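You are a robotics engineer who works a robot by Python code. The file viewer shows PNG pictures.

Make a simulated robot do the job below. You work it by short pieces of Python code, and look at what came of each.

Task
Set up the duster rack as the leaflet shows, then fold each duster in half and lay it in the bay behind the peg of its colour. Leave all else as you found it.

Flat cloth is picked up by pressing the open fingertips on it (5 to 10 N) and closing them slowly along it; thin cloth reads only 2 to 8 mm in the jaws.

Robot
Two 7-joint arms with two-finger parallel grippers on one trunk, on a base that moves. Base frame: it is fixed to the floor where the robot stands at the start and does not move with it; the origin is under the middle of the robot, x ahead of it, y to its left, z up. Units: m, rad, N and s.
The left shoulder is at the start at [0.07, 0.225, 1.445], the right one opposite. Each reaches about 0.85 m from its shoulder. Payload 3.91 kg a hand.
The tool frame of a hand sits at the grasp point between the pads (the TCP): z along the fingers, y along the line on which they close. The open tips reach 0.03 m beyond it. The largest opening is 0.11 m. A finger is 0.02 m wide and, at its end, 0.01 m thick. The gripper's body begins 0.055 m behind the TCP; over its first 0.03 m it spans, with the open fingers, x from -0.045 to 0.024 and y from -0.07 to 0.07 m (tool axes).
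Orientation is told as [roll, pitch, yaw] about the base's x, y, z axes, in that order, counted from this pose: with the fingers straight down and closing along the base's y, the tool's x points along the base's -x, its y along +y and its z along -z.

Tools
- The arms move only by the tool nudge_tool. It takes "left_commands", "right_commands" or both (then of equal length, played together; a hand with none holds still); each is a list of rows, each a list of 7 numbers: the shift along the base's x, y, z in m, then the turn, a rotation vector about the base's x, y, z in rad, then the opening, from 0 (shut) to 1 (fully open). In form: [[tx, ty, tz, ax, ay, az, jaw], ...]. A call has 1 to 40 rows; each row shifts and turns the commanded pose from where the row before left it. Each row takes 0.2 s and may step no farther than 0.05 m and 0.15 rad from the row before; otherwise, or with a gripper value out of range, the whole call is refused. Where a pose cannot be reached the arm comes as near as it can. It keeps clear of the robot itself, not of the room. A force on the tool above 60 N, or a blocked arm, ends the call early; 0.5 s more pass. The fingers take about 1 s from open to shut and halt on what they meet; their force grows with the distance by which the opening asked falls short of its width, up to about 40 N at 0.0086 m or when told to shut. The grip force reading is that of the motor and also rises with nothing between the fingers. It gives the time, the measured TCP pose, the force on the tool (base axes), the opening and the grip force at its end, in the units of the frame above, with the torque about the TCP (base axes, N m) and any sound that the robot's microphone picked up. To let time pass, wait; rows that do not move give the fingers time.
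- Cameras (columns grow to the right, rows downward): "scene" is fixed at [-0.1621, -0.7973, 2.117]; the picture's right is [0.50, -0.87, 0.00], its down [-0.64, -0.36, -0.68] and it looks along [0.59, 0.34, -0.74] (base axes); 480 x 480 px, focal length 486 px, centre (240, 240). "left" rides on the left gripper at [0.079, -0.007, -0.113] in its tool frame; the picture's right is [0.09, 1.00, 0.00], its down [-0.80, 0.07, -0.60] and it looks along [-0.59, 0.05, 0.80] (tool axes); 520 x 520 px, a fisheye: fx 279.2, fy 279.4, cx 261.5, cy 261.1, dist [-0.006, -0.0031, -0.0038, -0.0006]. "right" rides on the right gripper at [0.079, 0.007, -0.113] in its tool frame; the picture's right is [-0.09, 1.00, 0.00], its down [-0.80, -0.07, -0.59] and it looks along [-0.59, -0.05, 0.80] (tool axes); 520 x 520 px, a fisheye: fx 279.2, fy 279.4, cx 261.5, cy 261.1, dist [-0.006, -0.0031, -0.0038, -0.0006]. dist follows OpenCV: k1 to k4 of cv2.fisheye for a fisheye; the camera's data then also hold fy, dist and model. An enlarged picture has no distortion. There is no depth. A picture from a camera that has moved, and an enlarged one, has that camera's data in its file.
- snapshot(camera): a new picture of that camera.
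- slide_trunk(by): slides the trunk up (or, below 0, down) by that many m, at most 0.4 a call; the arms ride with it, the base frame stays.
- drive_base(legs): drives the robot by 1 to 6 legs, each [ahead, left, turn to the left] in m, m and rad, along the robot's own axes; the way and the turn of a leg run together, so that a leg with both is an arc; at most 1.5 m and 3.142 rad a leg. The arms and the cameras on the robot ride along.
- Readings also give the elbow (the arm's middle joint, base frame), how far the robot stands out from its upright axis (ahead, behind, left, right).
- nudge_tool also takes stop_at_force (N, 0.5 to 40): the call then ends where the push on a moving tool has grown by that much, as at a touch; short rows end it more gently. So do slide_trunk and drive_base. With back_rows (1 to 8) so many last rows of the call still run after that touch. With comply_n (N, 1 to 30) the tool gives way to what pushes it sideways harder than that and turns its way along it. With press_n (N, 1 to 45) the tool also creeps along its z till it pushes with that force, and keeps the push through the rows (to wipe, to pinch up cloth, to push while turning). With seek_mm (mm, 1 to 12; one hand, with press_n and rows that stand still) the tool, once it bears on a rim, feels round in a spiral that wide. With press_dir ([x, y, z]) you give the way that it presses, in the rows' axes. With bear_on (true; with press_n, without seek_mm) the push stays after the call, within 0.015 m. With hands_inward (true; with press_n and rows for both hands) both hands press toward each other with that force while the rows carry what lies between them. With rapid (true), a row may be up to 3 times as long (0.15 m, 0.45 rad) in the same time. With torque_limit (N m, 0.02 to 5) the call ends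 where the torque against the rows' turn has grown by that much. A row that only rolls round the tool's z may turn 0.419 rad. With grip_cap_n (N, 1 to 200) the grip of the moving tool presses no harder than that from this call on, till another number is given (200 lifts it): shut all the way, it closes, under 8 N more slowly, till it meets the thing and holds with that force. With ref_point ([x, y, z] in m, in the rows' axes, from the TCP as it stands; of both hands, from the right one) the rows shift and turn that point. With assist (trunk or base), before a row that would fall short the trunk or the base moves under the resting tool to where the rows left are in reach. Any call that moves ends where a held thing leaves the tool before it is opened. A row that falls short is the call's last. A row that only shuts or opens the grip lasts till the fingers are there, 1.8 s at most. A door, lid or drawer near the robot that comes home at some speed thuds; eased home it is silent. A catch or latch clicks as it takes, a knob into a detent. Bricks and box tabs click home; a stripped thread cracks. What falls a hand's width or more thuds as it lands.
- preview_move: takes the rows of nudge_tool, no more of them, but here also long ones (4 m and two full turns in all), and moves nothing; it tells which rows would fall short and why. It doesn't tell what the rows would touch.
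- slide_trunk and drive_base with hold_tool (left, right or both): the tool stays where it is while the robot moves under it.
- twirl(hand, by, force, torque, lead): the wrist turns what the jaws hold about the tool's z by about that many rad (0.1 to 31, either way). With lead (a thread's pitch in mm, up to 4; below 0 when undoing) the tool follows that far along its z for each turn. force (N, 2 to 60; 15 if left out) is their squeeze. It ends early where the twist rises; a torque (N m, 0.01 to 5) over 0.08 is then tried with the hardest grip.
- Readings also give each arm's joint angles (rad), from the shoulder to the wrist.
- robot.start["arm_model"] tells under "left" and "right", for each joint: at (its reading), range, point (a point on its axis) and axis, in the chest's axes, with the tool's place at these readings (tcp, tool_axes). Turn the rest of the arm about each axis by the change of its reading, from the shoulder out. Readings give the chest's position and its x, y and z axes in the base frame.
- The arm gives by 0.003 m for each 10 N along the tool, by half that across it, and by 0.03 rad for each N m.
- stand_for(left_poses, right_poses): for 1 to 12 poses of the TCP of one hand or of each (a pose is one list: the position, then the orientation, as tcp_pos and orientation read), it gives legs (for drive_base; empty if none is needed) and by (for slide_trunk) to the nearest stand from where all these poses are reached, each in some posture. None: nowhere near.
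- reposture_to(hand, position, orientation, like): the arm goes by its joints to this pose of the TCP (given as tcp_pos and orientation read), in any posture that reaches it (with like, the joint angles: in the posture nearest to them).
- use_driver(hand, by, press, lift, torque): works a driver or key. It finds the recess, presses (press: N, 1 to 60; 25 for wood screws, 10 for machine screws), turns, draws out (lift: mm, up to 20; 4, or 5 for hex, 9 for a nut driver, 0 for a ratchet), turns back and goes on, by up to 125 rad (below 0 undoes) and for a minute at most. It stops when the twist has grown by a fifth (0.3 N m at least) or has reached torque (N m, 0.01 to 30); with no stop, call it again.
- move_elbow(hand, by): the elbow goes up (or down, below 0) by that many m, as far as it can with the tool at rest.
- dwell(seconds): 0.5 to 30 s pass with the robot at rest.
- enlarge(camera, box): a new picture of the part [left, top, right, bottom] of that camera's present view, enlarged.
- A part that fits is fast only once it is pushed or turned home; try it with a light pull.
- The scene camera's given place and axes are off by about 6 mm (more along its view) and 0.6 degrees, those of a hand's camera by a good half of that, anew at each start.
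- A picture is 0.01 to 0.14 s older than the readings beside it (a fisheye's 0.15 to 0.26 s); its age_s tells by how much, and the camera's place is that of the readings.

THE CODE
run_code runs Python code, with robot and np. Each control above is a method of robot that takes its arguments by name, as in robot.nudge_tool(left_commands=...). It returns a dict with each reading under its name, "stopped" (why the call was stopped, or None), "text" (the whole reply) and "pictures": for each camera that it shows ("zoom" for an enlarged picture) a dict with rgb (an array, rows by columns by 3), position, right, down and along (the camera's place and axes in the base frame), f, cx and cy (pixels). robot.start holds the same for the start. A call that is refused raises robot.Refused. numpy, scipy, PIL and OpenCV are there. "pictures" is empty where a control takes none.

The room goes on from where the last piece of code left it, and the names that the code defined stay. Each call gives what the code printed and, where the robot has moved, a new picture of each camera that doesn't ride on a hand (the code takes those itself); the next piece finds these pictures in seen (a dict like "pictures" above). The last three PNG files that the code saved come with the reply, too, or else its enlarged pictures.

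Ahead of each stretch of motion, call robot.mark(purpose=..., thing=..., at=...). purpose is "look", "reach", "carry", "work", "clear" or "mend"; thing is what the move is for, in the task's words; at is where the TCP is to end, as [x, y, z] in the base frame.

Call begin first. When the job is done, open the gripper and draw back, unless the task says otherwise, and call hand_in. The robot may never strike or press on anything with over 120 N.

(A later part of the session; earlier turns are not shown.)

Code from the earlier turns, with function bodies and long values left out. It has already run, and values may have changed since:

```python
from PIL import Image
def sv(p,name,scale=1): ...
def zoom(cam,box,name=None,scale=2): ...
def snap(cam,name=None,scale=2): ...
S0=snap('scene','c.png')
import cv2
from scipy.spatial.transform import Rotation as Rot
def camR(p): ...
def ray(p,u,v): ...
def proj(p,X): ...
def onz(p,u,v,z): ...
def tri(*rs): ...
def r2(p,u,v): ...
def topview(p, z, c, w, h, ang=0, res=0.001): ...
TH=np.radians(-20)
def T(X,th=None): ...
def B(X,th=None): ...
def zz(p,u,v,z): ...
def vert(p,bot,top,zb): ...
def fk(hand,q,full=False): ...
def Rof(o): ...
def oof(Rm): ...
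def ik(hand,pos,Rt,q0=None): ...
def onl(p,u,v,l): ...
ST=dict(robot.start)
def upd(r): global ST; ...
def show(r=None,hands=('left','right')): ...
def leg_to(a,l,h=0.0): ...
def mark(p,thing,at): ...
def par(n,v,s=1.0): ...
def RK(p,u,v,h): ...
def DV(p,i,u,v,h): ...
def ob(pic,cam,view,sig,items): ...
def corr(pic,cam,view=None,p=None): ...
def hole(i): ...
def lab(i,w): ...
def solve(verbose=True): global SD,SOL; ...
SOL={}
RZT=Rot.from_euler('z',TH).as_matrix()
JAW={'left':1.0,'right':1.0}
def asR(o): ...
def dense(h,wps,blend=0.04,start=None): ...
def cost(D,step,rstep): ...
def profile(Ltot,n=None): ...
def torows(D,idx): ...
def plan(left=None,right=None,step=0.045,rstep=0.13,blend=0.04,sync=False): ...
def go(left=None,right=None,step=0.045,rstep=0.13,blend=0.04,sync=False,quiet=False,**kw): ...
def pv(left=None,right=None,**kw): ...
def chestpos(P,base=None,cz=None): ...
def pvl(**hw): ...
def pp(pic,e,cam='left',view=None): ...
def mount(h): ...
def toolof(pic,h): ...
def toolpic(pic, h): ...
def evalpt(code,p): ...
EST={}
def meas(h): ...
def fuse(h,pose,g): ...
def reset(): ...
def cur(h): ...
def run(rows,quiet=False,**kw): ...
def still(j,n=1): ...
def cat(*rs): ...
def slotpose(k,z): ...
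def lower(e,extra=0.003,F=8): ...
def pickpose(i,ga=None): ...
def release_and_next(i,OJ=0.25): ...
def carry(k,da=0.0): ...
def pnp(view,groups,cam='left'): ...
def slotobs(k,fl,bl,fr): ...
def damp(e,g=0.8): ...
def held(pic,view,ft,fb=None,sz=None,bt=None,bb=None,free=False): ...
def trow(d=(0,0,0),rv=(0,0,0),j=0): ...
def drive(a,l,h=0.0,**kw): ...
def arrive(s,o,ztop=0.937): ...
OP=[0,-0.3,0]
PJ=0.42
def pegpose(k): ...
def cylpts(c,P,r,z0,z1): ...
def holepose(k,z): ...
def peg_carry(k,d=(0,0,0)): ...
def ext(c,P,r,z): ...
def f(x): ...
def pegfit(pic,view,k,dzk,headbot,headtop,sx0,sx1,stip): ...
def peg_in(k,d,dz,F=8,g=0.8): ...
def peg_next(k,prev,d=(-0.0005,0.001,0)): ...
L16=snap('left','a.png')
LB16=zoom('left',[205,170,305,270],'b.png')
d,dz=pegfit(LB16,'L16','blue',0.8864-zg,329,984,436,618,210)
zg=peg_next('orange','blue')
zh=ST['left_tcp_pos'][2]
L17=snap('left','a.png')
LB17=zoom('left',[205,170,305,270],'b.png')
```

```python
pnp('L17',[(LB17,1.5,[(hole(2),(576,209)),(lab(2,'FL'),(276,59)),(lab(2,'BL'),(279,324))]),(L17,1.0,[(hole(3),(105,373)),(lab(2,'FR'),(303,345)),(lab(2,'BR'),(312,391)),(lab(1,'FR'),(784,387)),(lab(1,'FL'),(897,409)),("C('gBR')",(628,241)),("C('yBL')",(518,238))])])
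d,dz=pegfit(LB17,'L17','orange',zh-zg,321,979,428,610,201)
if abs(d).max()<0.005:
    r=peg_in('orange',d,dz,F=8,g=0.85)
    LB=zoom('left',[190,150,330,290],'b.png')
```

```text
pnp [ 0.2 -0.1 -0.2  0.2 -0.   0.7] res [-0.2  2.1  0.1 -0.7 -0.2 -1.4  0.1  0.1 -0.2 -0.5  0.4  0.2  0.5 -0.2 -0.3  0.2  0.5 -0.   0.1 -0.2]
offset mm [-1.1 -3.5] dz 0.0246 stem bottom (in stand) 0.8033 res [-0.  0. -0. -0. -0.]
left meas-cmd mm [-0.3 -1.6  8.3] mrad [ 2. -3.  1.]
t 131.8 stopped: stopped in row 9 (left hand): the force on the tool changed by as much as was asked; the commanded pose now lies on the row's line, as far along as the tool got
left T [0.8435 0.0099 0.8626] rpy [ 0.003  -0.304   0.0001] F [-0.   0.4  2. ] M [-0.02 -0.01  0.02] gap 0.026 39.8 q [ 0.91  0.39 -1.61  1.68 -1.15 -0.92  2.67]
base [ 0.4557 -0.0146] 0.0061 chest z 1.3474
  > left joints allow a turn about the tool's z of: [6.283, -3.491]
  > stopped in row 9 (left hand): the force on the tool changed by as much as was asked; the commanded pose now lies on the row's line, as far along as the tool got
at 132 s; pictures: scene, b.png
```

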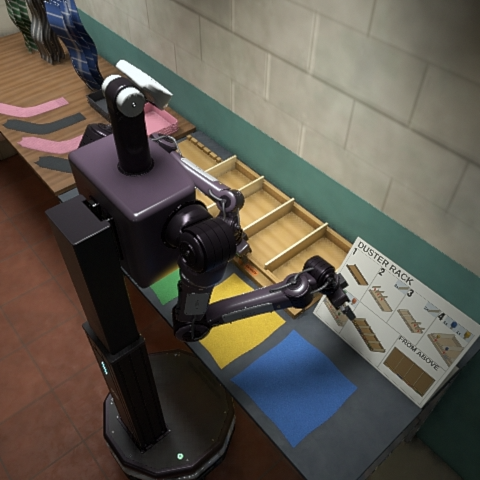

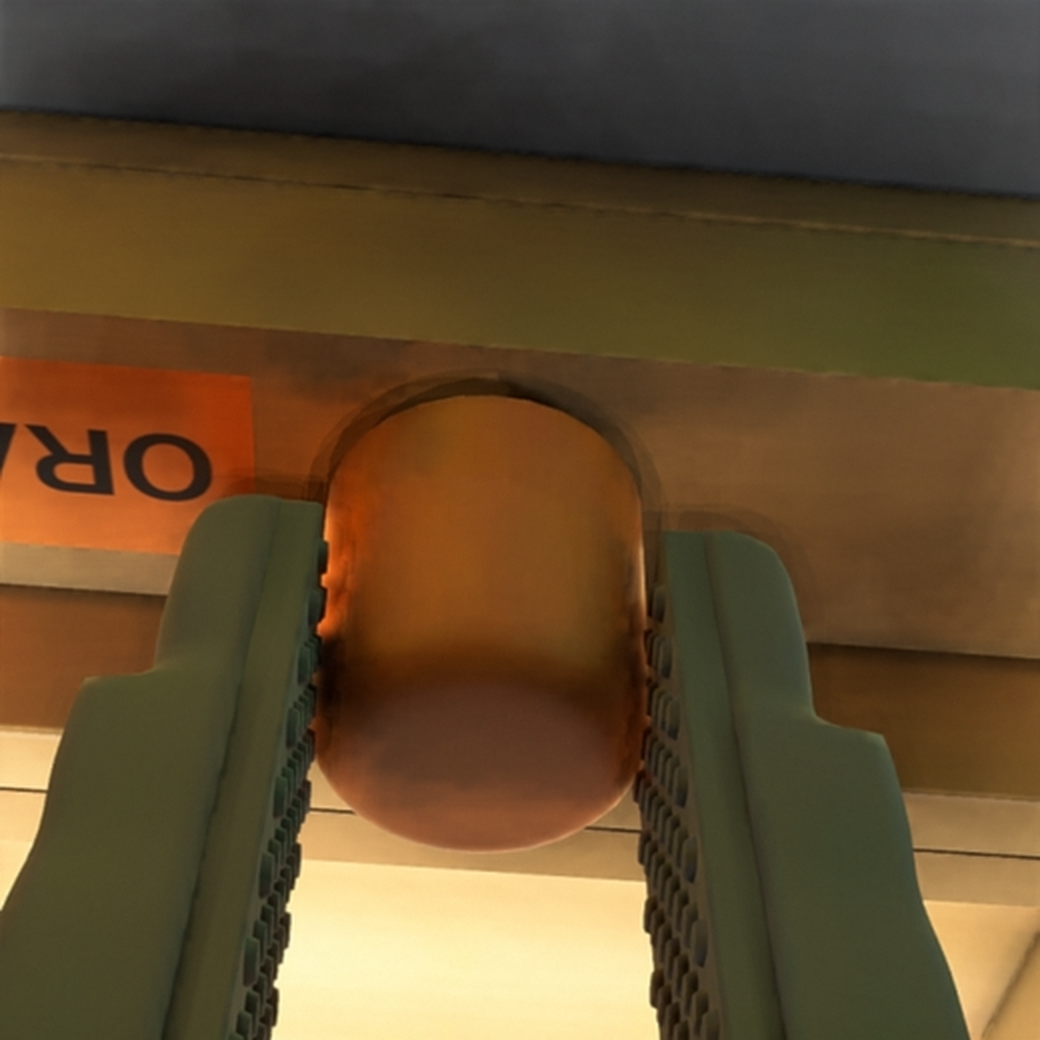

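```python
p,_=cur('left'); g=pegpose('green'); h=holepose('green',0.86)
print(pvl(left=[([p[0],p[1],0.917],OP),([g[0],g[1],0.917],OP),(g,OP),([g[0],g[1],0.932],OP),([h[0],h[1],0.932],OP),(h,OP),([h[0],h[1],0.92],OP)]))
print(T(ST['left_elbow']))
```

```text
left hand would fall short: row 5 (row 5: joint 5, 7 at its end (1 is at the shoulder); short by 0.119 m and 0.0 rad; another posture of the arm reaches the last pose; with assist the robot looks for a place from which the rows are in reach)
[0.7513 0.3058 1.171 ]
at 132 s; pictures: scene
```

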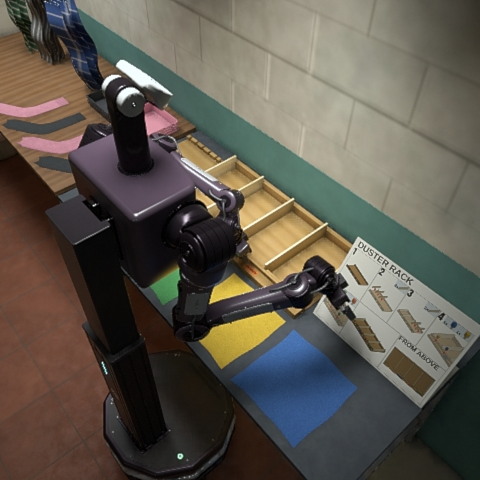

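```python
pre=[([p[0],p[1],0.917],OP),([g[0],g[1],0.917],OP),(g,OP),([g[0],g[1],0.932],OP),([h[0],0.3,0.932],OP)]
for name,W in (('slope',[([h[0],-0.02,0.93],OP),([h[0],-0.09,0.915],OP),([h[0],h[1],0.902],OP),([h[0],h[1],0.887],OP),(h,OP),([h[0],h[1],0.91],OP)]),
 ('yaw',[([h[0],-0.02,0.93],[0,-0.3,-0.2]),([h[0],-0.09,0.915],[0,-0.3,-0.2]),([h[0],h[1],0.902],[0,-0.3,-0.15]),([h[0],h[1],0.887],[0,-0.3,-0.15]),(h,[0,-0.3,-0.15]),([h[0],h[1],0.91],[0,-0.3,-0.15])]),
 ('short',[([h[0],-0.02,0.93],OP),([h[0],-0.05,0.92],OP),([h[0],-0.05,0.86],OP)])):
    print(name,pvl(left=pre+W))
```

```text
slope every row is in reach
yaw every row is in reach
short every row is in reach
at 132 s; pictures: scene
```

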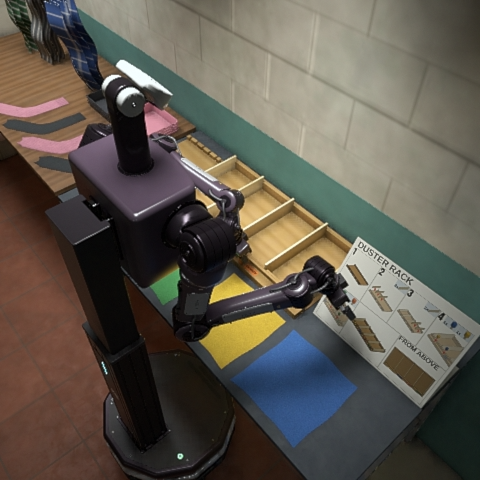

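```python
zg=peg_next('green','orange',d=(-0.0005,0.0,0))
p,_=cur('left'); s=holepose('green',0.887)
W=[([p[0],p[1],0.932],OP,0),([s[0],-0.02,0.93],OP,0),([s[0],s[1],0.901],OP,0)]
rows=plan(left=W,blend=[0.012,0.03],step=0.042); rows['left_commands']+=[trow((0,0,-0.006)),trow((0,0,-0.005)),trow((0,0,-0.003))]
t=robot.preview_move(**rows)['text']; print(t)
if 'every row' in t:
    mark('carry','green peg',holepose('green',0.862)); run(rows); zh=ST['left_tcp_pos'][2]
    L18=snap('left','a.png'); LB18=zoom('left',[205,170,305,270],'b.png')
```

```text
every row is in reach
left meas-cmd mm [ 1.4  3.9 -1.5] mrad [-4. -1. -0.]
t 138.7 stopped: None
left T [0.8474 0.6505 0.8612] rpy [-0.004  -0.301   0.0011] F [ 0.1 -1.2  0.2] M [-0.05  0.    0.  ] gap 0.0262 40.5 q [ 0.8   1.35 -1.55  0.96 -0.56  0.34  1.36]
base [ 0.4557 -0.0146] 0.0061 chest z 1.3465
  > left joints allow a turn about the tool's z of: [4.712, -1.745]
every row is in reach
left meas-cmd mm [0.7 0.7 1.2] mrad [ 0. -3.  0.]
t 144.8 stopped: None
left T [ 0.844  -0.1625  0.8882] rpy [-0.     -0.303   0.0001] F [0.1 1.2 0.8] M [-0.01 -0.    0.02] gap 0.0261 40.5 q [ 0.97 -0.2  -1.61  1.18 -1.29 -0.86  2.83]
base [ 0.4557 -0.0146] 0.0061 chest z 1.347
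  > left joints allow a turn about the tool's z of: [2.094, -2.094]
at 145 s; pictures: scene, a.png, b.png
```

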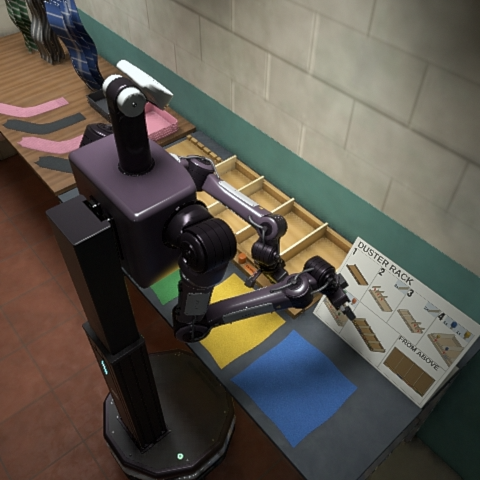

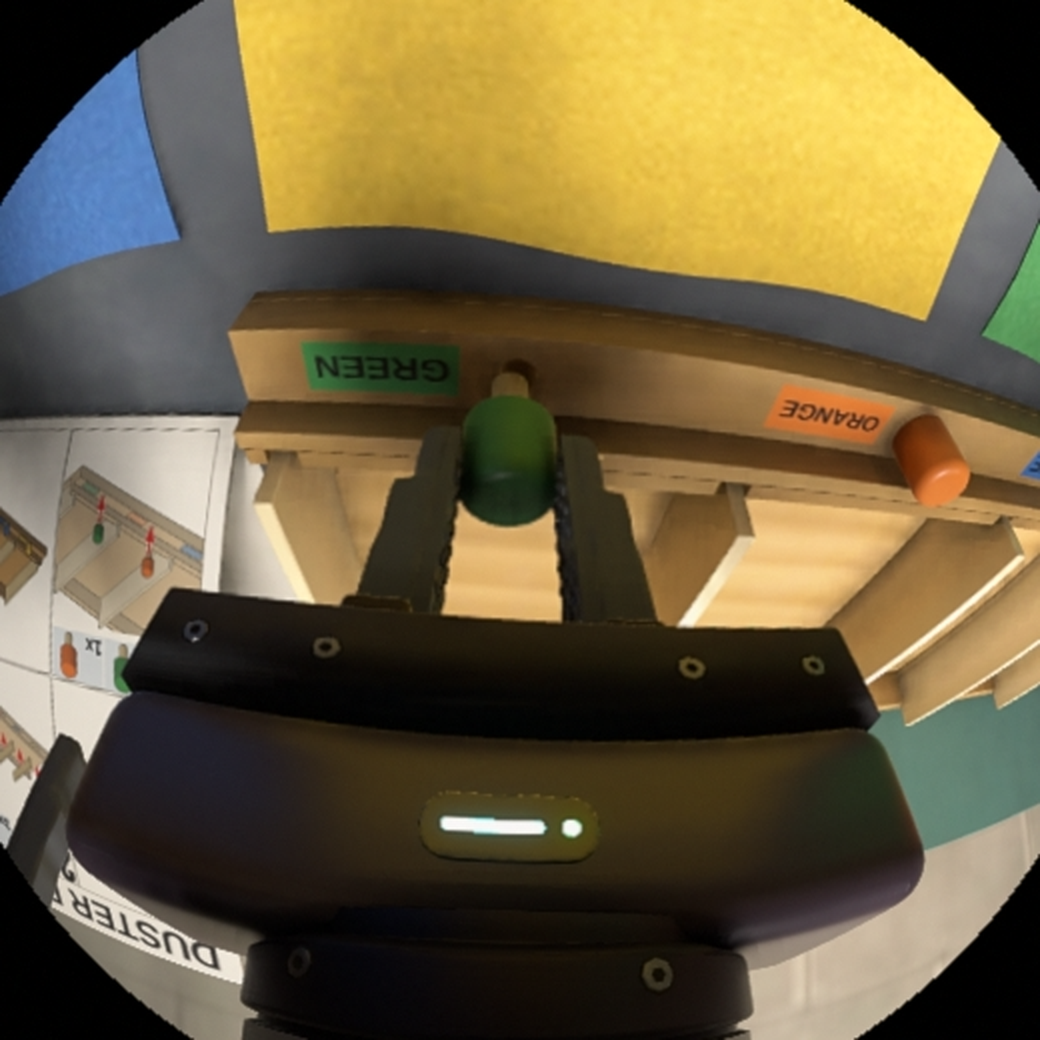

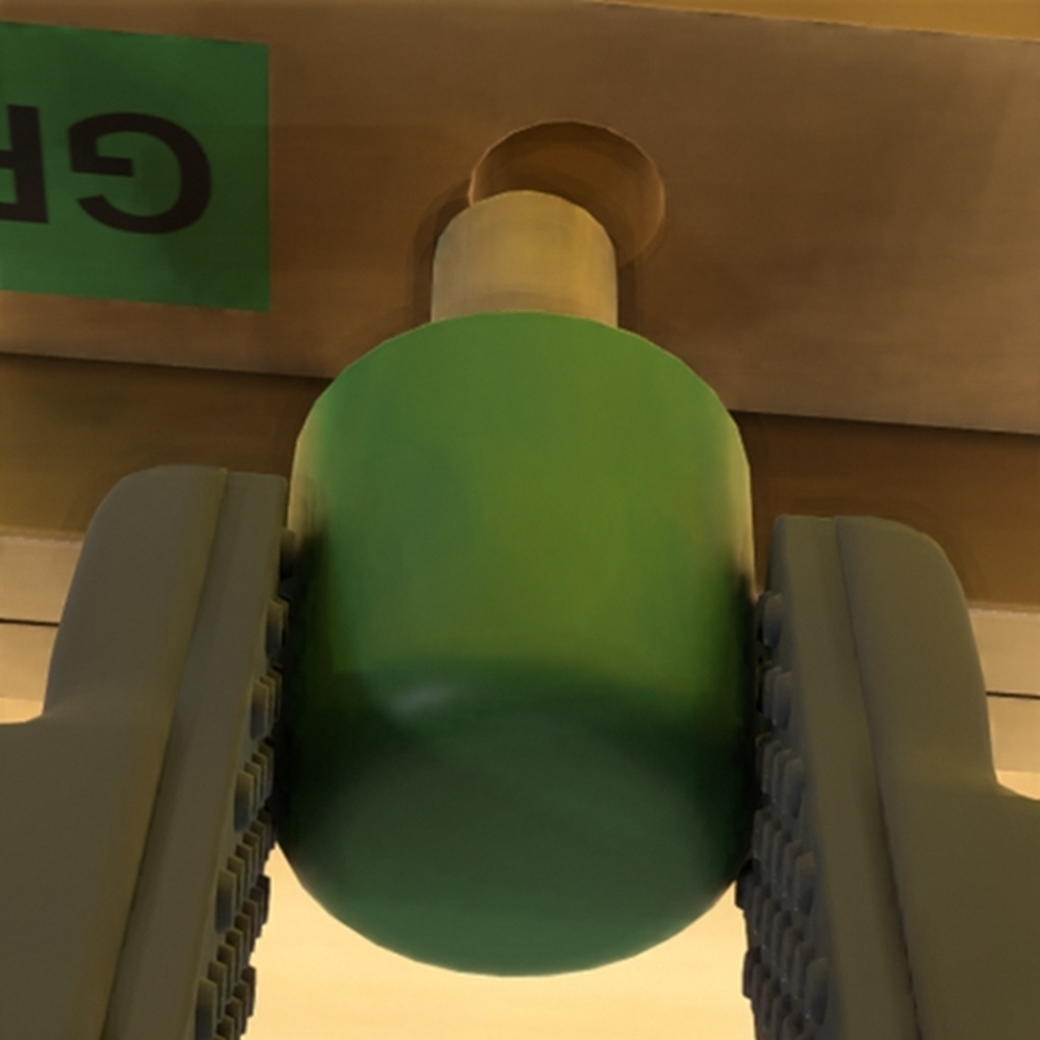

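```python
pnp('L18',[(LB18,1.5,[(hole(3),(567,196)),(lab(3,'FL'),(268,44)),(lab(3,'BL'),(270,311))]),(L18,1.0,[(lab(3,'FR'),(301,341)),(lab(3,'BR'),(310,388)),(lab(2,'FR'),(784,385)),(lab(2,'FL'),(895,407)),("C('yBR')",(268,232)),("C('yBL')",(926,321)),('R(-Lf,-W,hl)',(229,330))])])
d,dz=pegfit(LB18,'L18','green',zh-zg-0.001,311,977,433,618,190)
if abs(d).max()<0.005:
    r=peg_in('green',d,dz,F=8,g=0.85)
    LB=zoom('left',[190,150,330,290],'b.png')
```

```text
pnp [-2.1  0.1 -0.5  0.1 -1.2 -0.6] res [ 0.   1.8 -0.4 -0.8 -0.2 -1.3 -0.2  0.3  0.4  0.6  0.1 -0.5  0.5  0.   0.3 -0.  -0.2 -0.2 -0.7  0.8]
offset mm [-1.7 -2.5] dz 0.0259 stem bottom (in stand) 0.8031 res [-0.   0.1 -0.  -0.1 -0. ]
left meas-cmd mm [-2.5  0.4  6.8] mrad [-8. -1. -1.]
t 147.3 stopped: stopped in row 9 (left hand): the force on the tool changed by as much as was asked; the commanded pose now lies on the row's line, as far along as the tool got
left T [ 0.8425 -0.1605  0.8611] rpy [-0.008  -0.302   0.0011] F [ 1.2 -3.3  0.2] M [-0.11 -0.05 -0.01] gap 0.0261 39.7 q [ 0.8  -0.15 -1.47  1.15 -1.15 -1.05  2.56]
base [ 0.4557 -0.0146] 0.0061 chest z 1.3469
  > left joints allow a turn about the tool's z of: [2.443, -2.094]
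  > stopped in row 9 (left hand): the force on the tool changed by as much as was asked; the commanded pose now lies on the row's line, as far along as the tool got
at 147 s; pictures: scene, b.png
```

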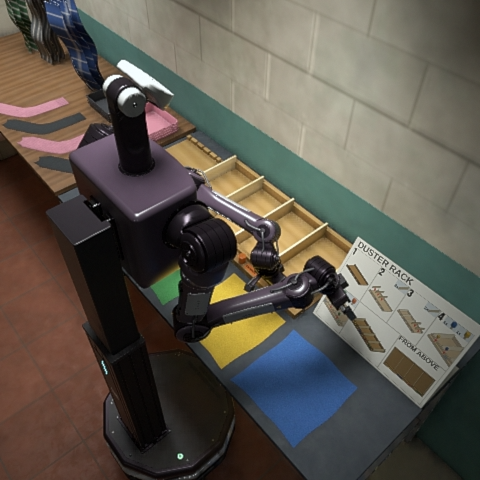

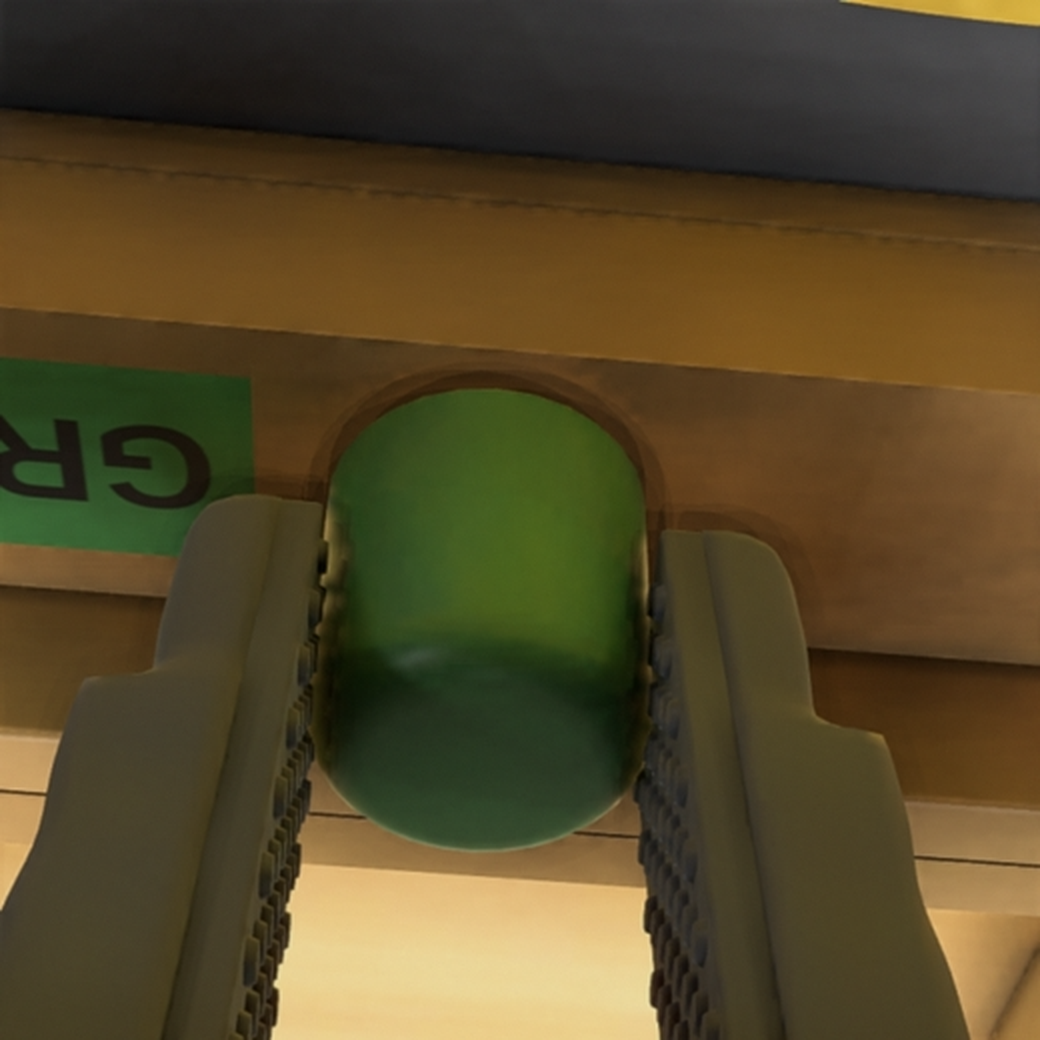

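```python
for k in 'ogyb':
    print(k,{c:(round(SOL[k+c+'a'],3),round(SOL[k+c+'l'],3)) for c in ('FL','FR','BL','BR')})
ZC=zoom('scene',[40,230,290,480],'a.png')
cs0=corr(S0,'scene')
print('table edge',T(onz(cs0,117/2,392/2,SOL['zt'])),T(onz(cs0,612/2,958/2,SOL['zt'])))
Image.fromarray(topview(cs0,SOL['zt']+0.002,B([0.70,0.03,0])[:2],1.3,0.4,TH,0.001)).save('b.png')
```

```text
o {'FL': (np.float64(0.553), np.float64(0.612)), 'FR': (np.float64(0.542), np.float64(0.354)), 'BL': (np.float64(0.815), np.float64(0.599)), 'BR': (np.float64(0.803), np.float64(0.339))}
g {'FL': (np.float64(0.55), np.float64(0.311)), 'FR': (np.float64(0.544), np.float64(0.052)), 'BL': (np.float64(0.812), np.float64(0.301)), 'BR': (np.float64(0.806), np.float64(0.041))}
y {'FL': (np.float64(0.547), np.float64(0.008)), 'FR': (np.float64(0.548), np.float64(-0.25)), 'BL': (np.float64(0.809), np.float64(0.004)), 'BR': (np.float64(0.808), np.float64(-0.256))}
b {'FL': (np.float64(0.545), np.float64(-0.294)), 'FR': (np.float64(0.554), np.float64(-0.554)), 'BL': (np.float64(0.806), np.float64(-0.295)), 'BR': (np.float64(0.811), np.float64(-0.552))}
table edge [0.5235 0.7648 0.7913] [ 0.5183 -0.6297  0.7913]
at 147 s; pictures: a.png, b.png
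```

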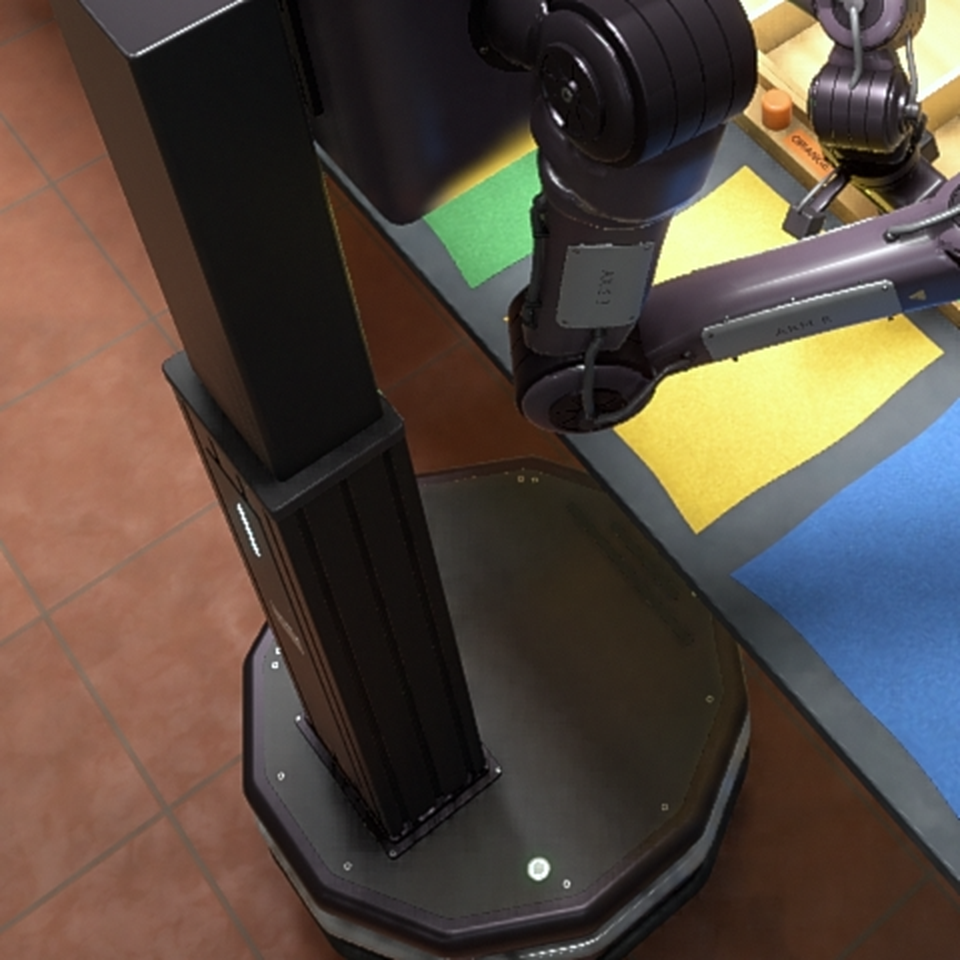

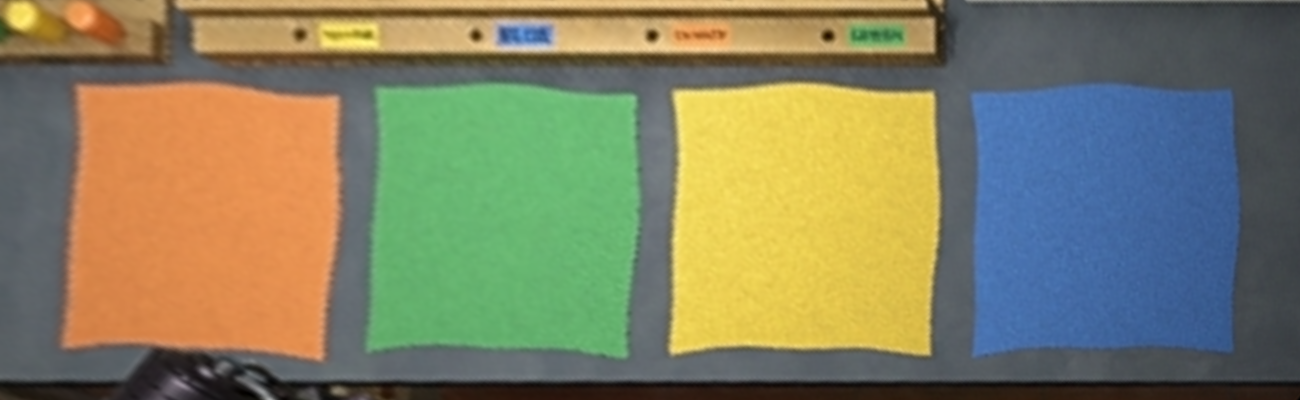

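```python
c=corr(ZC,'scene'); b=T([*ST['robot x, y, heading'][:2],0])
for z in (0.24,0.26,0.28): print(z,'foot FR',T(onz(c,498/2,771/2,z))-b,'BR',T(onz(c,393/2,853/2,z))-b,'BL',T(onz(c,298/2,719/2,z))-b)
for l in (-0.07,-0.08): print('collar',onl(c,403/2,420/2,b[1]+l)-b, onl(c,277/2,508/2,b[1]+l)-b)
print('chest bottom',onl(c,400/2,222/2,b[1]-0.13)-b)
print(ST['left_joint angles'],ST['right_joint angles'])
```

```text
0.24 foot FR [-0.0506 -0.0777  0.24  ] BR [-0.1744 -0.0775  0.24  ] BL [-0.176   0.0979  0.24  ]
0.26 foot FR [-0.0535 -0.0853  0.26  ] BR [-0.176  -0.0851  0.26  ] BL [-0.1776  0.0884  0.26  ]
0.28 foot FR [-0.0565 -0.093   0.28  ] BR [-0.1777 -0.0928  0.28  ] BL [-0.1793  0.0789  0.28  ]
collar [-0.0533 -0.07    0.9017] [-0.1612 -0.07    0.8966]
collar [-0.0571 -0.08    0.9184] [-0.1636 -0.08    0.9134]
chest bottom [-0.047  -0.13    1.2008]
[0.796, -0.152, -1.466, 1.148, -1.154, -1.051, 2.555] [-0.19, -0.157, 0.524, 2.149, -0.51, -1.396, 0.265]
at 147 s; pictures: none, as the robot has not moved
```

```python
def emu(P,o,base,cz):
    # pose P,o (table frame) seen from a planned base (a,l,h,cz), mapped onto the present stand
    b=T([*ST['robot x, y, heading'][:2],0]); h0=ST['robot x, y, heading'][2]-TH
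    Rz=Rot.from_euler('z',h0-base[2]).as_matrix()
    X=Rz@(np.array(P,float)-[base[0],base[1],0])+b; X[2]+=ST['chest position'][2]-cz
    return (X,Rz@asR(o))
def pair(a,l,z,o=(0,0,0),sep=0.2): return ([a+sep/2,l,z],o),([a-sep/2,l,z],o)
p,_=cur('left'); pr,Rrr=cur('right')
def test(seq,base):
    Lw=[([p[0],p[1],0.91],OP)]; Rw=[(pr,Rrr)]
    for i,(l,z,cz,*o) in enumerate(seq):
        f,n=pair(1.03,l,z,*o); Lw.append(emu(*f,base,cz)); Rw.append(emu(*n,base,cz))
        if i==0: Lw.insert(1,Lw[-1]); Rw.insert(1,Rw[0])
    return pvl(left=Lw,right=Rw)
for h,ba,dl in ((0,0.53,0.055),(-0.25,0.51,0.0),(-0.4,0.495,-0.03),(-0.55,0.485,-0.05)):
    for cz in (1.347,1.30):
        seq=[(dl,0.95,cz),(dl,0.83,cz),(dl,1.02,cz),(dl,0.94,cz),(dl-0.11,0.832,cz),(dl-0.11,0.94,cz)]
        print(h,cz,test(seq,(ba,0,h))[:330])
```

```text
0 1.347 left hand would fall short: row 7, 8 (row 7: the arm would meet the robot's body; short by 0.04 m and 0.0 rad; the last pose is in reach with the trunk moved by -0.05 m; with assist the robot looks for a place from which the rows are in reach)
right hand would fall short: row 5 (row 5: joint 5, 7 at its end (1 is at the shoulder
0 1.3 left hand would fall short: row 7, 8 (row 7: the arm would meet the robot's body; short by 0.065 m and 0.0 rad; another posture of the arm reaches the last pose; with assist the robot looks for a place from which the rows are in reach)
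right hand would fall short: row 3, 5, 6, 8 (row 3: the arm would meet the robot's body; short
-0.25 1.347 left hand would fall short: row 7, 8 (row 7: joint 3 at its end (1 is at the shoulder); short by 0.049 m and 0.0 rad; another posture of the arm reaches the last pose; with assist the robot looks for a place from which the rows are in reach)
-0.25 1.3 left hand would fall short: row 7, 8 (row 7: joint 3 at its end (1 is at the shoulder); short by 0.023 m and 0.0 rad; another posture of the arm reaches the last pose; with assist the robot looks for a place from which the rows are in reach)
-0.4 1.347 left hand would fall short: row 7, 8 (row 7: joint 3 at its end (1 is at the shoulder); short by 0.038 m and 0.0 rad; another posture of the arm reaches the last pose; with assist the robot looks for a place from which the rows are in reach)
right hand would fall short: row 4 (row 4: the arm would meet the robot's body; short by
-0.4 1.3 left hand would fall short: row 7 (row 7: joint 3 at its end (1 is at the shoulder); short by 0.01 m and 0.0 rad; another posture of the arm reaches the last pose; with assist the robot looks for a place from which the rows are in reach)
-0.55 1.347 right hand would fall short: row 3, 4, 5, 6, 7 (row 3: the arm would meet the robot's body; short by 0.024 m and 0.035 rad; another posture of the arm reaches the last pose; with assist the robot looks for a place from which the rows are in reach)
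-0.55 1.3 right hand would fall short: row 3, 4, 5, 6, 7 (row 3: the arm would meet the robot's body; short by 0.018 m and 0.035 rad; another posture of the arm reaches the last pose; with assist the robot looks for a place from which the rows are in reach)
at 147 s; pictures: scene
```

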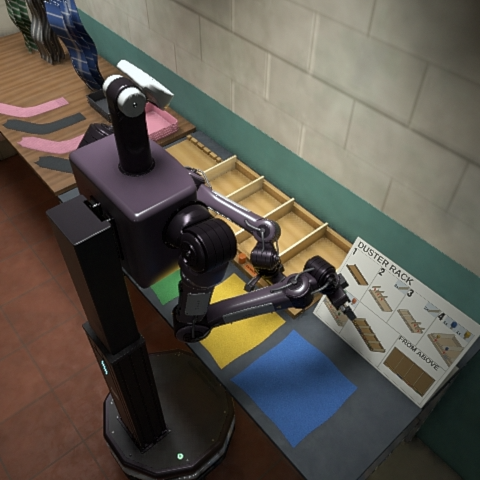

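```python
def test(seq,base):
    Lw=[([p[0],p[1],0.91],OP)]; Rw=[(pr,Rrr)]
    for i,(a,l,z,cz,*o) in enumerate(seq):
        f,n=pair(a,l,z,*o); Lw.append(emu(*f,base,cz)); Rw.append(emu(*n,base,cz))
        if i==0: Lw.insert(1,Lw[-1]); Rw.insert(1,Rw[0])
    return pvl(left=Lw,right=Rw)
for h,ba,dl in ((-0.25,0.51,-0.01),(-0.35,0.50,-0.04),(-0.45,0.49,-0.08)):
    for cz in (1.347,1.31,1.28):
        seq=[(1.0,dl-0.03,0.94,cz),(1.0,dl-0.03,0.822,cz),(1.0,dl-0.03,0.93,cz),(1.03,dl-0.11,1.02,cz),(1.03,dl-0.11,0.94,cz),(1.03,dl,0.832,cz),(1.03,dl,0.92,cz)]
        t=test(seq,(ba,0,h)); print(h,cz,[x[:150] for x in t.split('\n')])
```

```text
-0.25 1.347 ['every row is in reach']
-0.25 1.31 ['every row is in reach']
-0.25 1.28 ['every row is in reach']
-0.35 1.347 ['every row is in reach']
-0.35 1.31 ['every row is in reach']
-0.35 1.28 ['every row is in reach']
-0.45 1.347 ['every row is in reach']
-0.45 1.31 ['every row is in reach']
-0.45 1.28 ['every row is in reach']
at 147 s; pictures: scene
```

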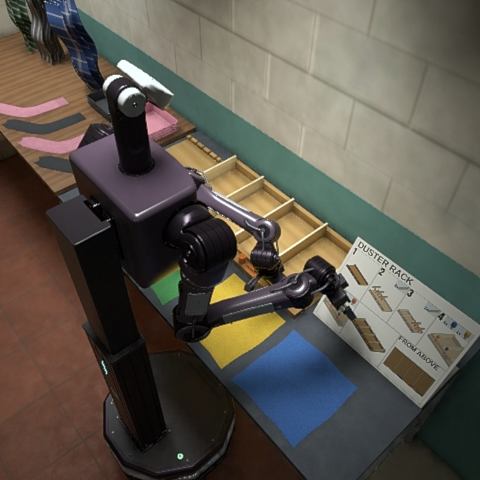

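```python
tv=topview(cs0,SOL['zt']+0.002,B([0.70,0.03,0])[:2],1.3,0.4,TH,0.001)
hsv=cv2.cvtColor(tv,cv2.COLOR_RGB2HSV)
DU={}
for k,(u0,v0) in dict(orange=(200,220),green=(500,220),yellow=(800,220),blue=(1100,220)).items():
    h0=int(hsv[v0,u0,0]); m=((np.abs(hsv[...,0].astype(int)-h0)<10)&(hsv[...,1]>0.62*hsv[v0,u0,1])).astype(np.uint8); m[:75]=0
    n,lb=cv2.connectedComponents(m); m=lb==lb[v0,u0]
    vs=np.arange(105,335); L=np.array([np.where(m[v])[0].min() for v in vs]); Rr=np.array([np.where(m[v])[0].max()+1 for v in vs])
    a=0.70+(200-vs)*0.001; mid=0.03-((L+Rr)/2-650)*0.001; co=np.polyfit(a-0.68,mid,1)
    ac=np.mean([SOL[k[0]+c+'a'] for c in ('FL','FR','BL','BR')])+0.002
    cm=[np.mean([SOL[k[0]+c+'l'] for c in cc]) for cc in (('FL','FR'),('BL','BR'))]
    DU[k]=(ac,(co[1]*2+np.mean(cm))/3,(co[0]+(cm[1]-cm[0])/0.26)/2); print(k,co,np.round(cm,4),np.round(DU[k],4),(Rr-L).mean())
HD=-0.35; SEP=0.2; CJ=0.46
def pinchpair(k,z):
    a,l,yw=DU[k]; d=np.array([np.cos(yw),np.sin(yw),0])*SEP/2; c=np.array([a,l,z]); o=[0,0,yw]
    return (c+d,o),(c-d,o)
p,_=cur('left')
mark('clear','green peg',[p[0],p[1],0.925])
run({'left_commands':still(PJ)},quiet=True)
go(left=[([p[0],p[1],0.895],OP,PJ),([p[0]+0.01,p[1]+0.09,0.95],[0,-0.2,0.05],CJ)],blend=0.012)
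mark('reach','yellow duster',pinchpair('yellow',0.823)[0][0])
drive(DU['yellow'][0]-0.50,DU['yellow'][1]+0.08,HD)
f,n=pinchpair('yellow',0.885)
pv(left=[(f[0]+[0,0,0.04],f[1],CJ),(f[0],f[1],CJ)],right=[(n[0]+[0,0,0.05],n[1],CJ),(n[0],n[1],CJ)])
S1=zoom('scene',[120,110,370,360],'a.png')
```

```text
orange [-0.0693  0.4762] [0.483  0.4688] [ 0.6802  0.4761 -0.062 ] 263.9260869565217
green [-0.0507  0.1751] [0.1818 0.1714] [ 0.6801  0.1756 -0.0454] 264.66521739130434
yellow [-0.0333 -0.126 ] [-0.1211 -0.1261] [ 0.6801 -0.1252 -0.0264] 261.7739130434783
blue [-0.0083 -0.4259] [-0.4242 -0.4237] [ 0.681  -0.4253 -0.0031] 262.59565217391304
left meas-cmd mm [  1.8 -28.7 -17.2] mrad [  2. -26. -22.]
t 150.6 stopped: None
left T [ 0.8543 -0.0992  0.9328] rpy [ 0.001  -0.226   0.0281] F [ 0.3  0.  -0.3] M [ 0.01 -0.02 -0.03] gap 0.0501 0.1 q [ 1.11 -0.01 -1.59  1.44 -1.47 -0.69  3.02]
base [ 0.4557 -0.0146] 0.0061 chest z 1.3494
  > left hand out of reach, approached as far as the arm can: row 4 (row 4: joint 5, 7 at its end (1 is at the shoulder); short by 0.02 m and 0.017 rad)
  > left joints allow a turn about the tool's z of: [4.887, 0.0]
t 153.2 stopped: None
left T [ 0.5252 -0.2639  0.9324] rpy [ 0.002  -0.23   -0.3169] F [-0.6 -0.4  0.3] M [ 0.01 -0.02  0.01] gap 0.0501 0.0 q [ 1.11 -0.01 -1.59  1.44 -1.47 -0.69  3.02]
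right T [ 0.4613 -0.5342  0.9806] rpy [ 0.003  -0.499  -0.6329] F [-0.2  0.2  0.1] M [-0.01 -0.04 -0.01] gap 0.11 0.0 q [-0.19 -0.16  0.52  2.15 -0.51 -1.4   0.26]
base [ 0.1784 -0.0501] -0.3419 chest z 1.3475
13 rows: right hand would fall short: row 11 (row 11: the arm would meet the robot's body; short by 0.01 m and 0.017 rad; another posture of the arm reaches the last pose; with assist the robot looks for a place from which the rows are in reach)
at 153 s; pictures: scene, a.png
```

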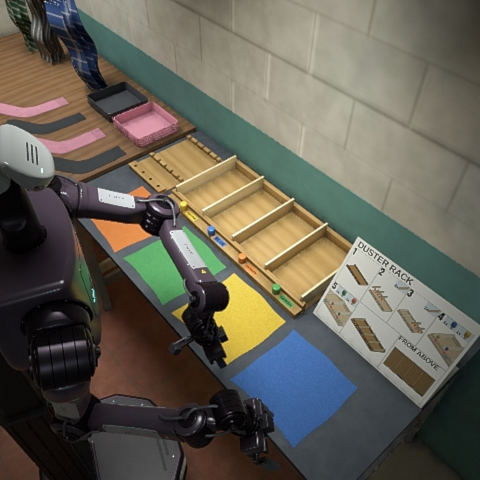

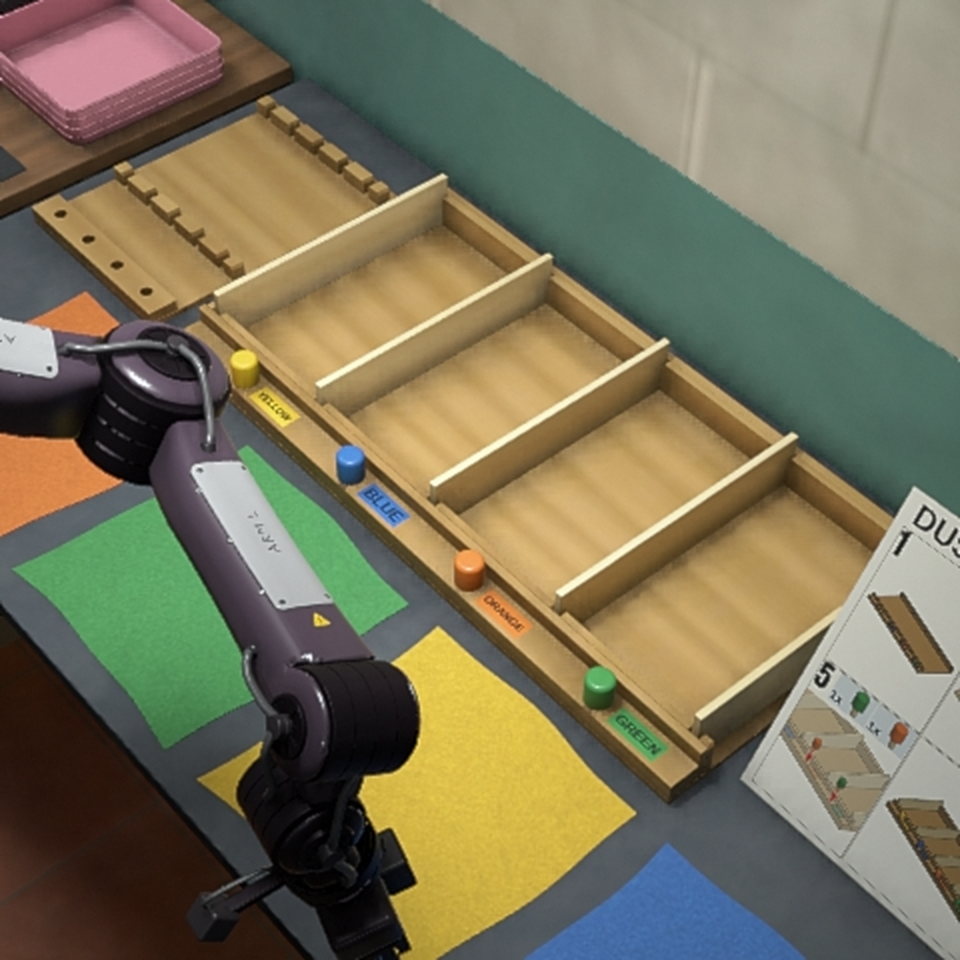

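```python
def tochest(P,o):
    C=np.array(ST['chest axes']); return C@(B(P)-np.array(ST['chest position'])), C@RZT@asR(o)
def fromchest(X): return T(np.array(ST['chest axes']).T@X+np.array(ST['chest position']))
tgt=(f[0]+[0,0,0.03],f[1]); X,Rr=tochest(*tgt)
qn=np.array(ST['left_joint angles'])
for q0 in ([0.6,0.0,-0.3,1.0,0,-1.5,0],[0.7,0.1,-0.6,1.0,-0.4,-1.4,0.5],[0.7,0.2,-0.9,1.0,-0.6,-1.3,0.8]):
    q,e=ik('left',X,Rr,np.array(q0)); print(q.round(2),round(e,4),'elbow',fk('left',q,True)[2][3])
    print(np.array([fromchest(fk('left',qn+(q-qn)*s)[0]) for s in np.linspace(0,1,6)]).round(3).tolist())
```

```text
[ 0.54 -0.1  -0.2   1.09  0.26 -1.64  0.28] 0.0 elbow [ 0.2352  0.1895 -0.2452]
[[0.522, -0.264, 0.933], [0.558, -0.373, 0.994], [0.651, -0.402, 1.05], [0.751, -0.347, 1.054], [0.804, -0.24, 0.999], [0.78, -0.128, 0.915]]
[ 0.53 -0.09 -0.12  1.09 -0.2  -1.64  0.66] 0.0 elbow [ 0.2355  0.1956 -0.2457]
[[0.522, -0.264, 0.933], [0.559, -0.358, 0.991], [0.643, -0.383, 1.039], [0.735, -0.337, 1.043], [0.791, -0.24, 0.994], [0.78, -0.128, 0.915]]
[ 0.56 -0.08 -0.07  1.06 -0.46 -1.63  0.88] 0.0 elbow [ 0.2412  0.1987 -0.2421]
[[0.522, -0.264, 0.933], [0.563, -0.349, 0.989], [0.643, -0.371, 1.034], [0.732, -0.327, 1.037], [0.786, -0.236, 0.991], [0.78, -0.128, 0.915]]
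at 153 s; pictures: none, as the robot has not moved
```

```python
f,n=pinchpair('yellow',0.875)
for Rw in ([(n[0]+[0,-0.03,0.02],[0,-0.1,n[1][2]-0.1],CJ),(n[0],n[1],CJ)],[(n[0]+[0.02,-0.05,0.02],[0,-0.15,n[1][2]-0.15],CJ),(n[0],n[1],CJ)],[(n[0],n[1],CJ)]):
    pv(left=[(f[0]+[0,-0.01,0.04],f[1],CJ),(f[0],f[1],CJ)],right=Rw)
def cyc(cz,dl=-0.05):
    b=T([*ST['robot x, y, heading'][:2],0]); base=(0.5,0,HD)
    seq=[(1.0,dl-0.03,0.86),(1.0,dl-0.03,0.822),(1.0,dl-0.03,0.93),(1.03,dl-0.11,1.02),(1.03,dl-0.11,0.94),(1.03,dl-0.05,0.89),(1.03,dl,0.832),(1.03,dl,0.92),(1.0,dl-0.03,0.92),(1.0,dl-0.03,0.822)]
    Lw=[];Rw=[]
    for a,l,z in seq:
        ff,nn=pair(a,l,z); Lw.append(emu(*ff,base,cz)); Rw.append(emu(*nn,base,cz))
    return pvl(left=Lw,right=Rw)
for cz in (1.347,1.31): print(cz,cyc(cz))
```

```text
12 rows: every row is in reach
13 rows: every row is in reach
12 rows: every row is in reach
1.347 left hand would fall short: row 5 (row 5: joint 3 at its end (1 is at the shoulder); short by 0.01 m and 0.0 rad; another posture of the arm reaches the last pose; with assist the robot looks for a place from which the rows are in reach)
1.31 every row is in reach
at 153 s; pictures: scene
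```

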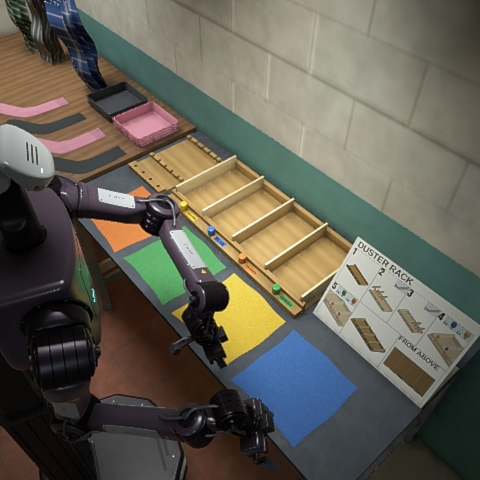

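```python
f,n=pinchpair('yellow',0.885)
rows=plan(left=[(f[0]+[0,-0.01,0.03],f[1],CJ),(f[0],f[1],CJ)],right=[(n[0]+[0,-0.03,0.015],[0,-0.1,n[1][2]-0.1],CJ),(n[0],n[1],CJ)])
t=robot.preview_move(**rows)['text']; print(t); assert 'every row' in t
mark('reach','yellow duster',pinchpair('yellow',0.823)[0][0])
run(rows)
r=upd(robot.slide_trunk(by=-0.04)); 
for h in ('left','right'): EST[h]=(EST[h][0]+[0,0,-0.04],EST[h][1]); fuse(h,meas(h),0.4)
show(r)
L20=snap('left','a.png'); R20=snap('right','b.png')
```

```text
every row is in reach
left meas-cmd mm [-2.5 -0.1  1.6] mrad [-4.  3. -5.]
right meas-cmd mm [2.3 3.  2.2] mrad [-3.  0.  0.]
t 157.5 stopped: None
left T [ 0.7776 -0.128   0.8866] rpy [-0.004   0.003  -0.0309] F [ 0.2  0.2 -0.4] M [0.01 0.04 0.02] gap 0.0501 0.1 q [ 1.21  0.18 -1.57  0.7  -1.25 -0.17  2.37]
right T [ 0.5824 -0.1196  0.8872] rpy [-0.003   0.     -0.0259] F [ 0.2 -0.5  0.7] M [-0.01  0.01  0.  ] gap 0.051 0.0 q [ 0.15 -0.13 -0.7   1.48 -0.07 -1.68  0.48]
base [ 0.1785 -0.0501] -0.3419 chest z 1.3479
  > left joints allow a turn about the tool's z of: [5.934, -2.618]
  > right joints allow a turn about the tool's z of: [0.698, 0.0]
t 158.6 stopped: None
left T [ 0.7784 -0.1269  0.8481] rpy [-0.004   0.001  -0.0309] F [-0.3  0.1 -0.4] M [-0.01  0.03 -0.02] gap 0.0501 0.0 q [ 1.21  0.19 -1.56  0.7  -1.25 -0.18  2.37]
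right T [ 0.5814 -0.1201  0.8486] rpy [-0.003   0.     -0.0259] F [-0.2 -0.2 -0.4] M [-0.01 -0.04 -0.01] gap 0.051 0.0 q [ 0.15 -0.13 -0.71  1.48 -0.06 -1.68  0.47]
base [ 0.1785 -0.0501] -0.3419 chest z 1.3087
at 159 s; pictures: scene, a.png, b.png
```

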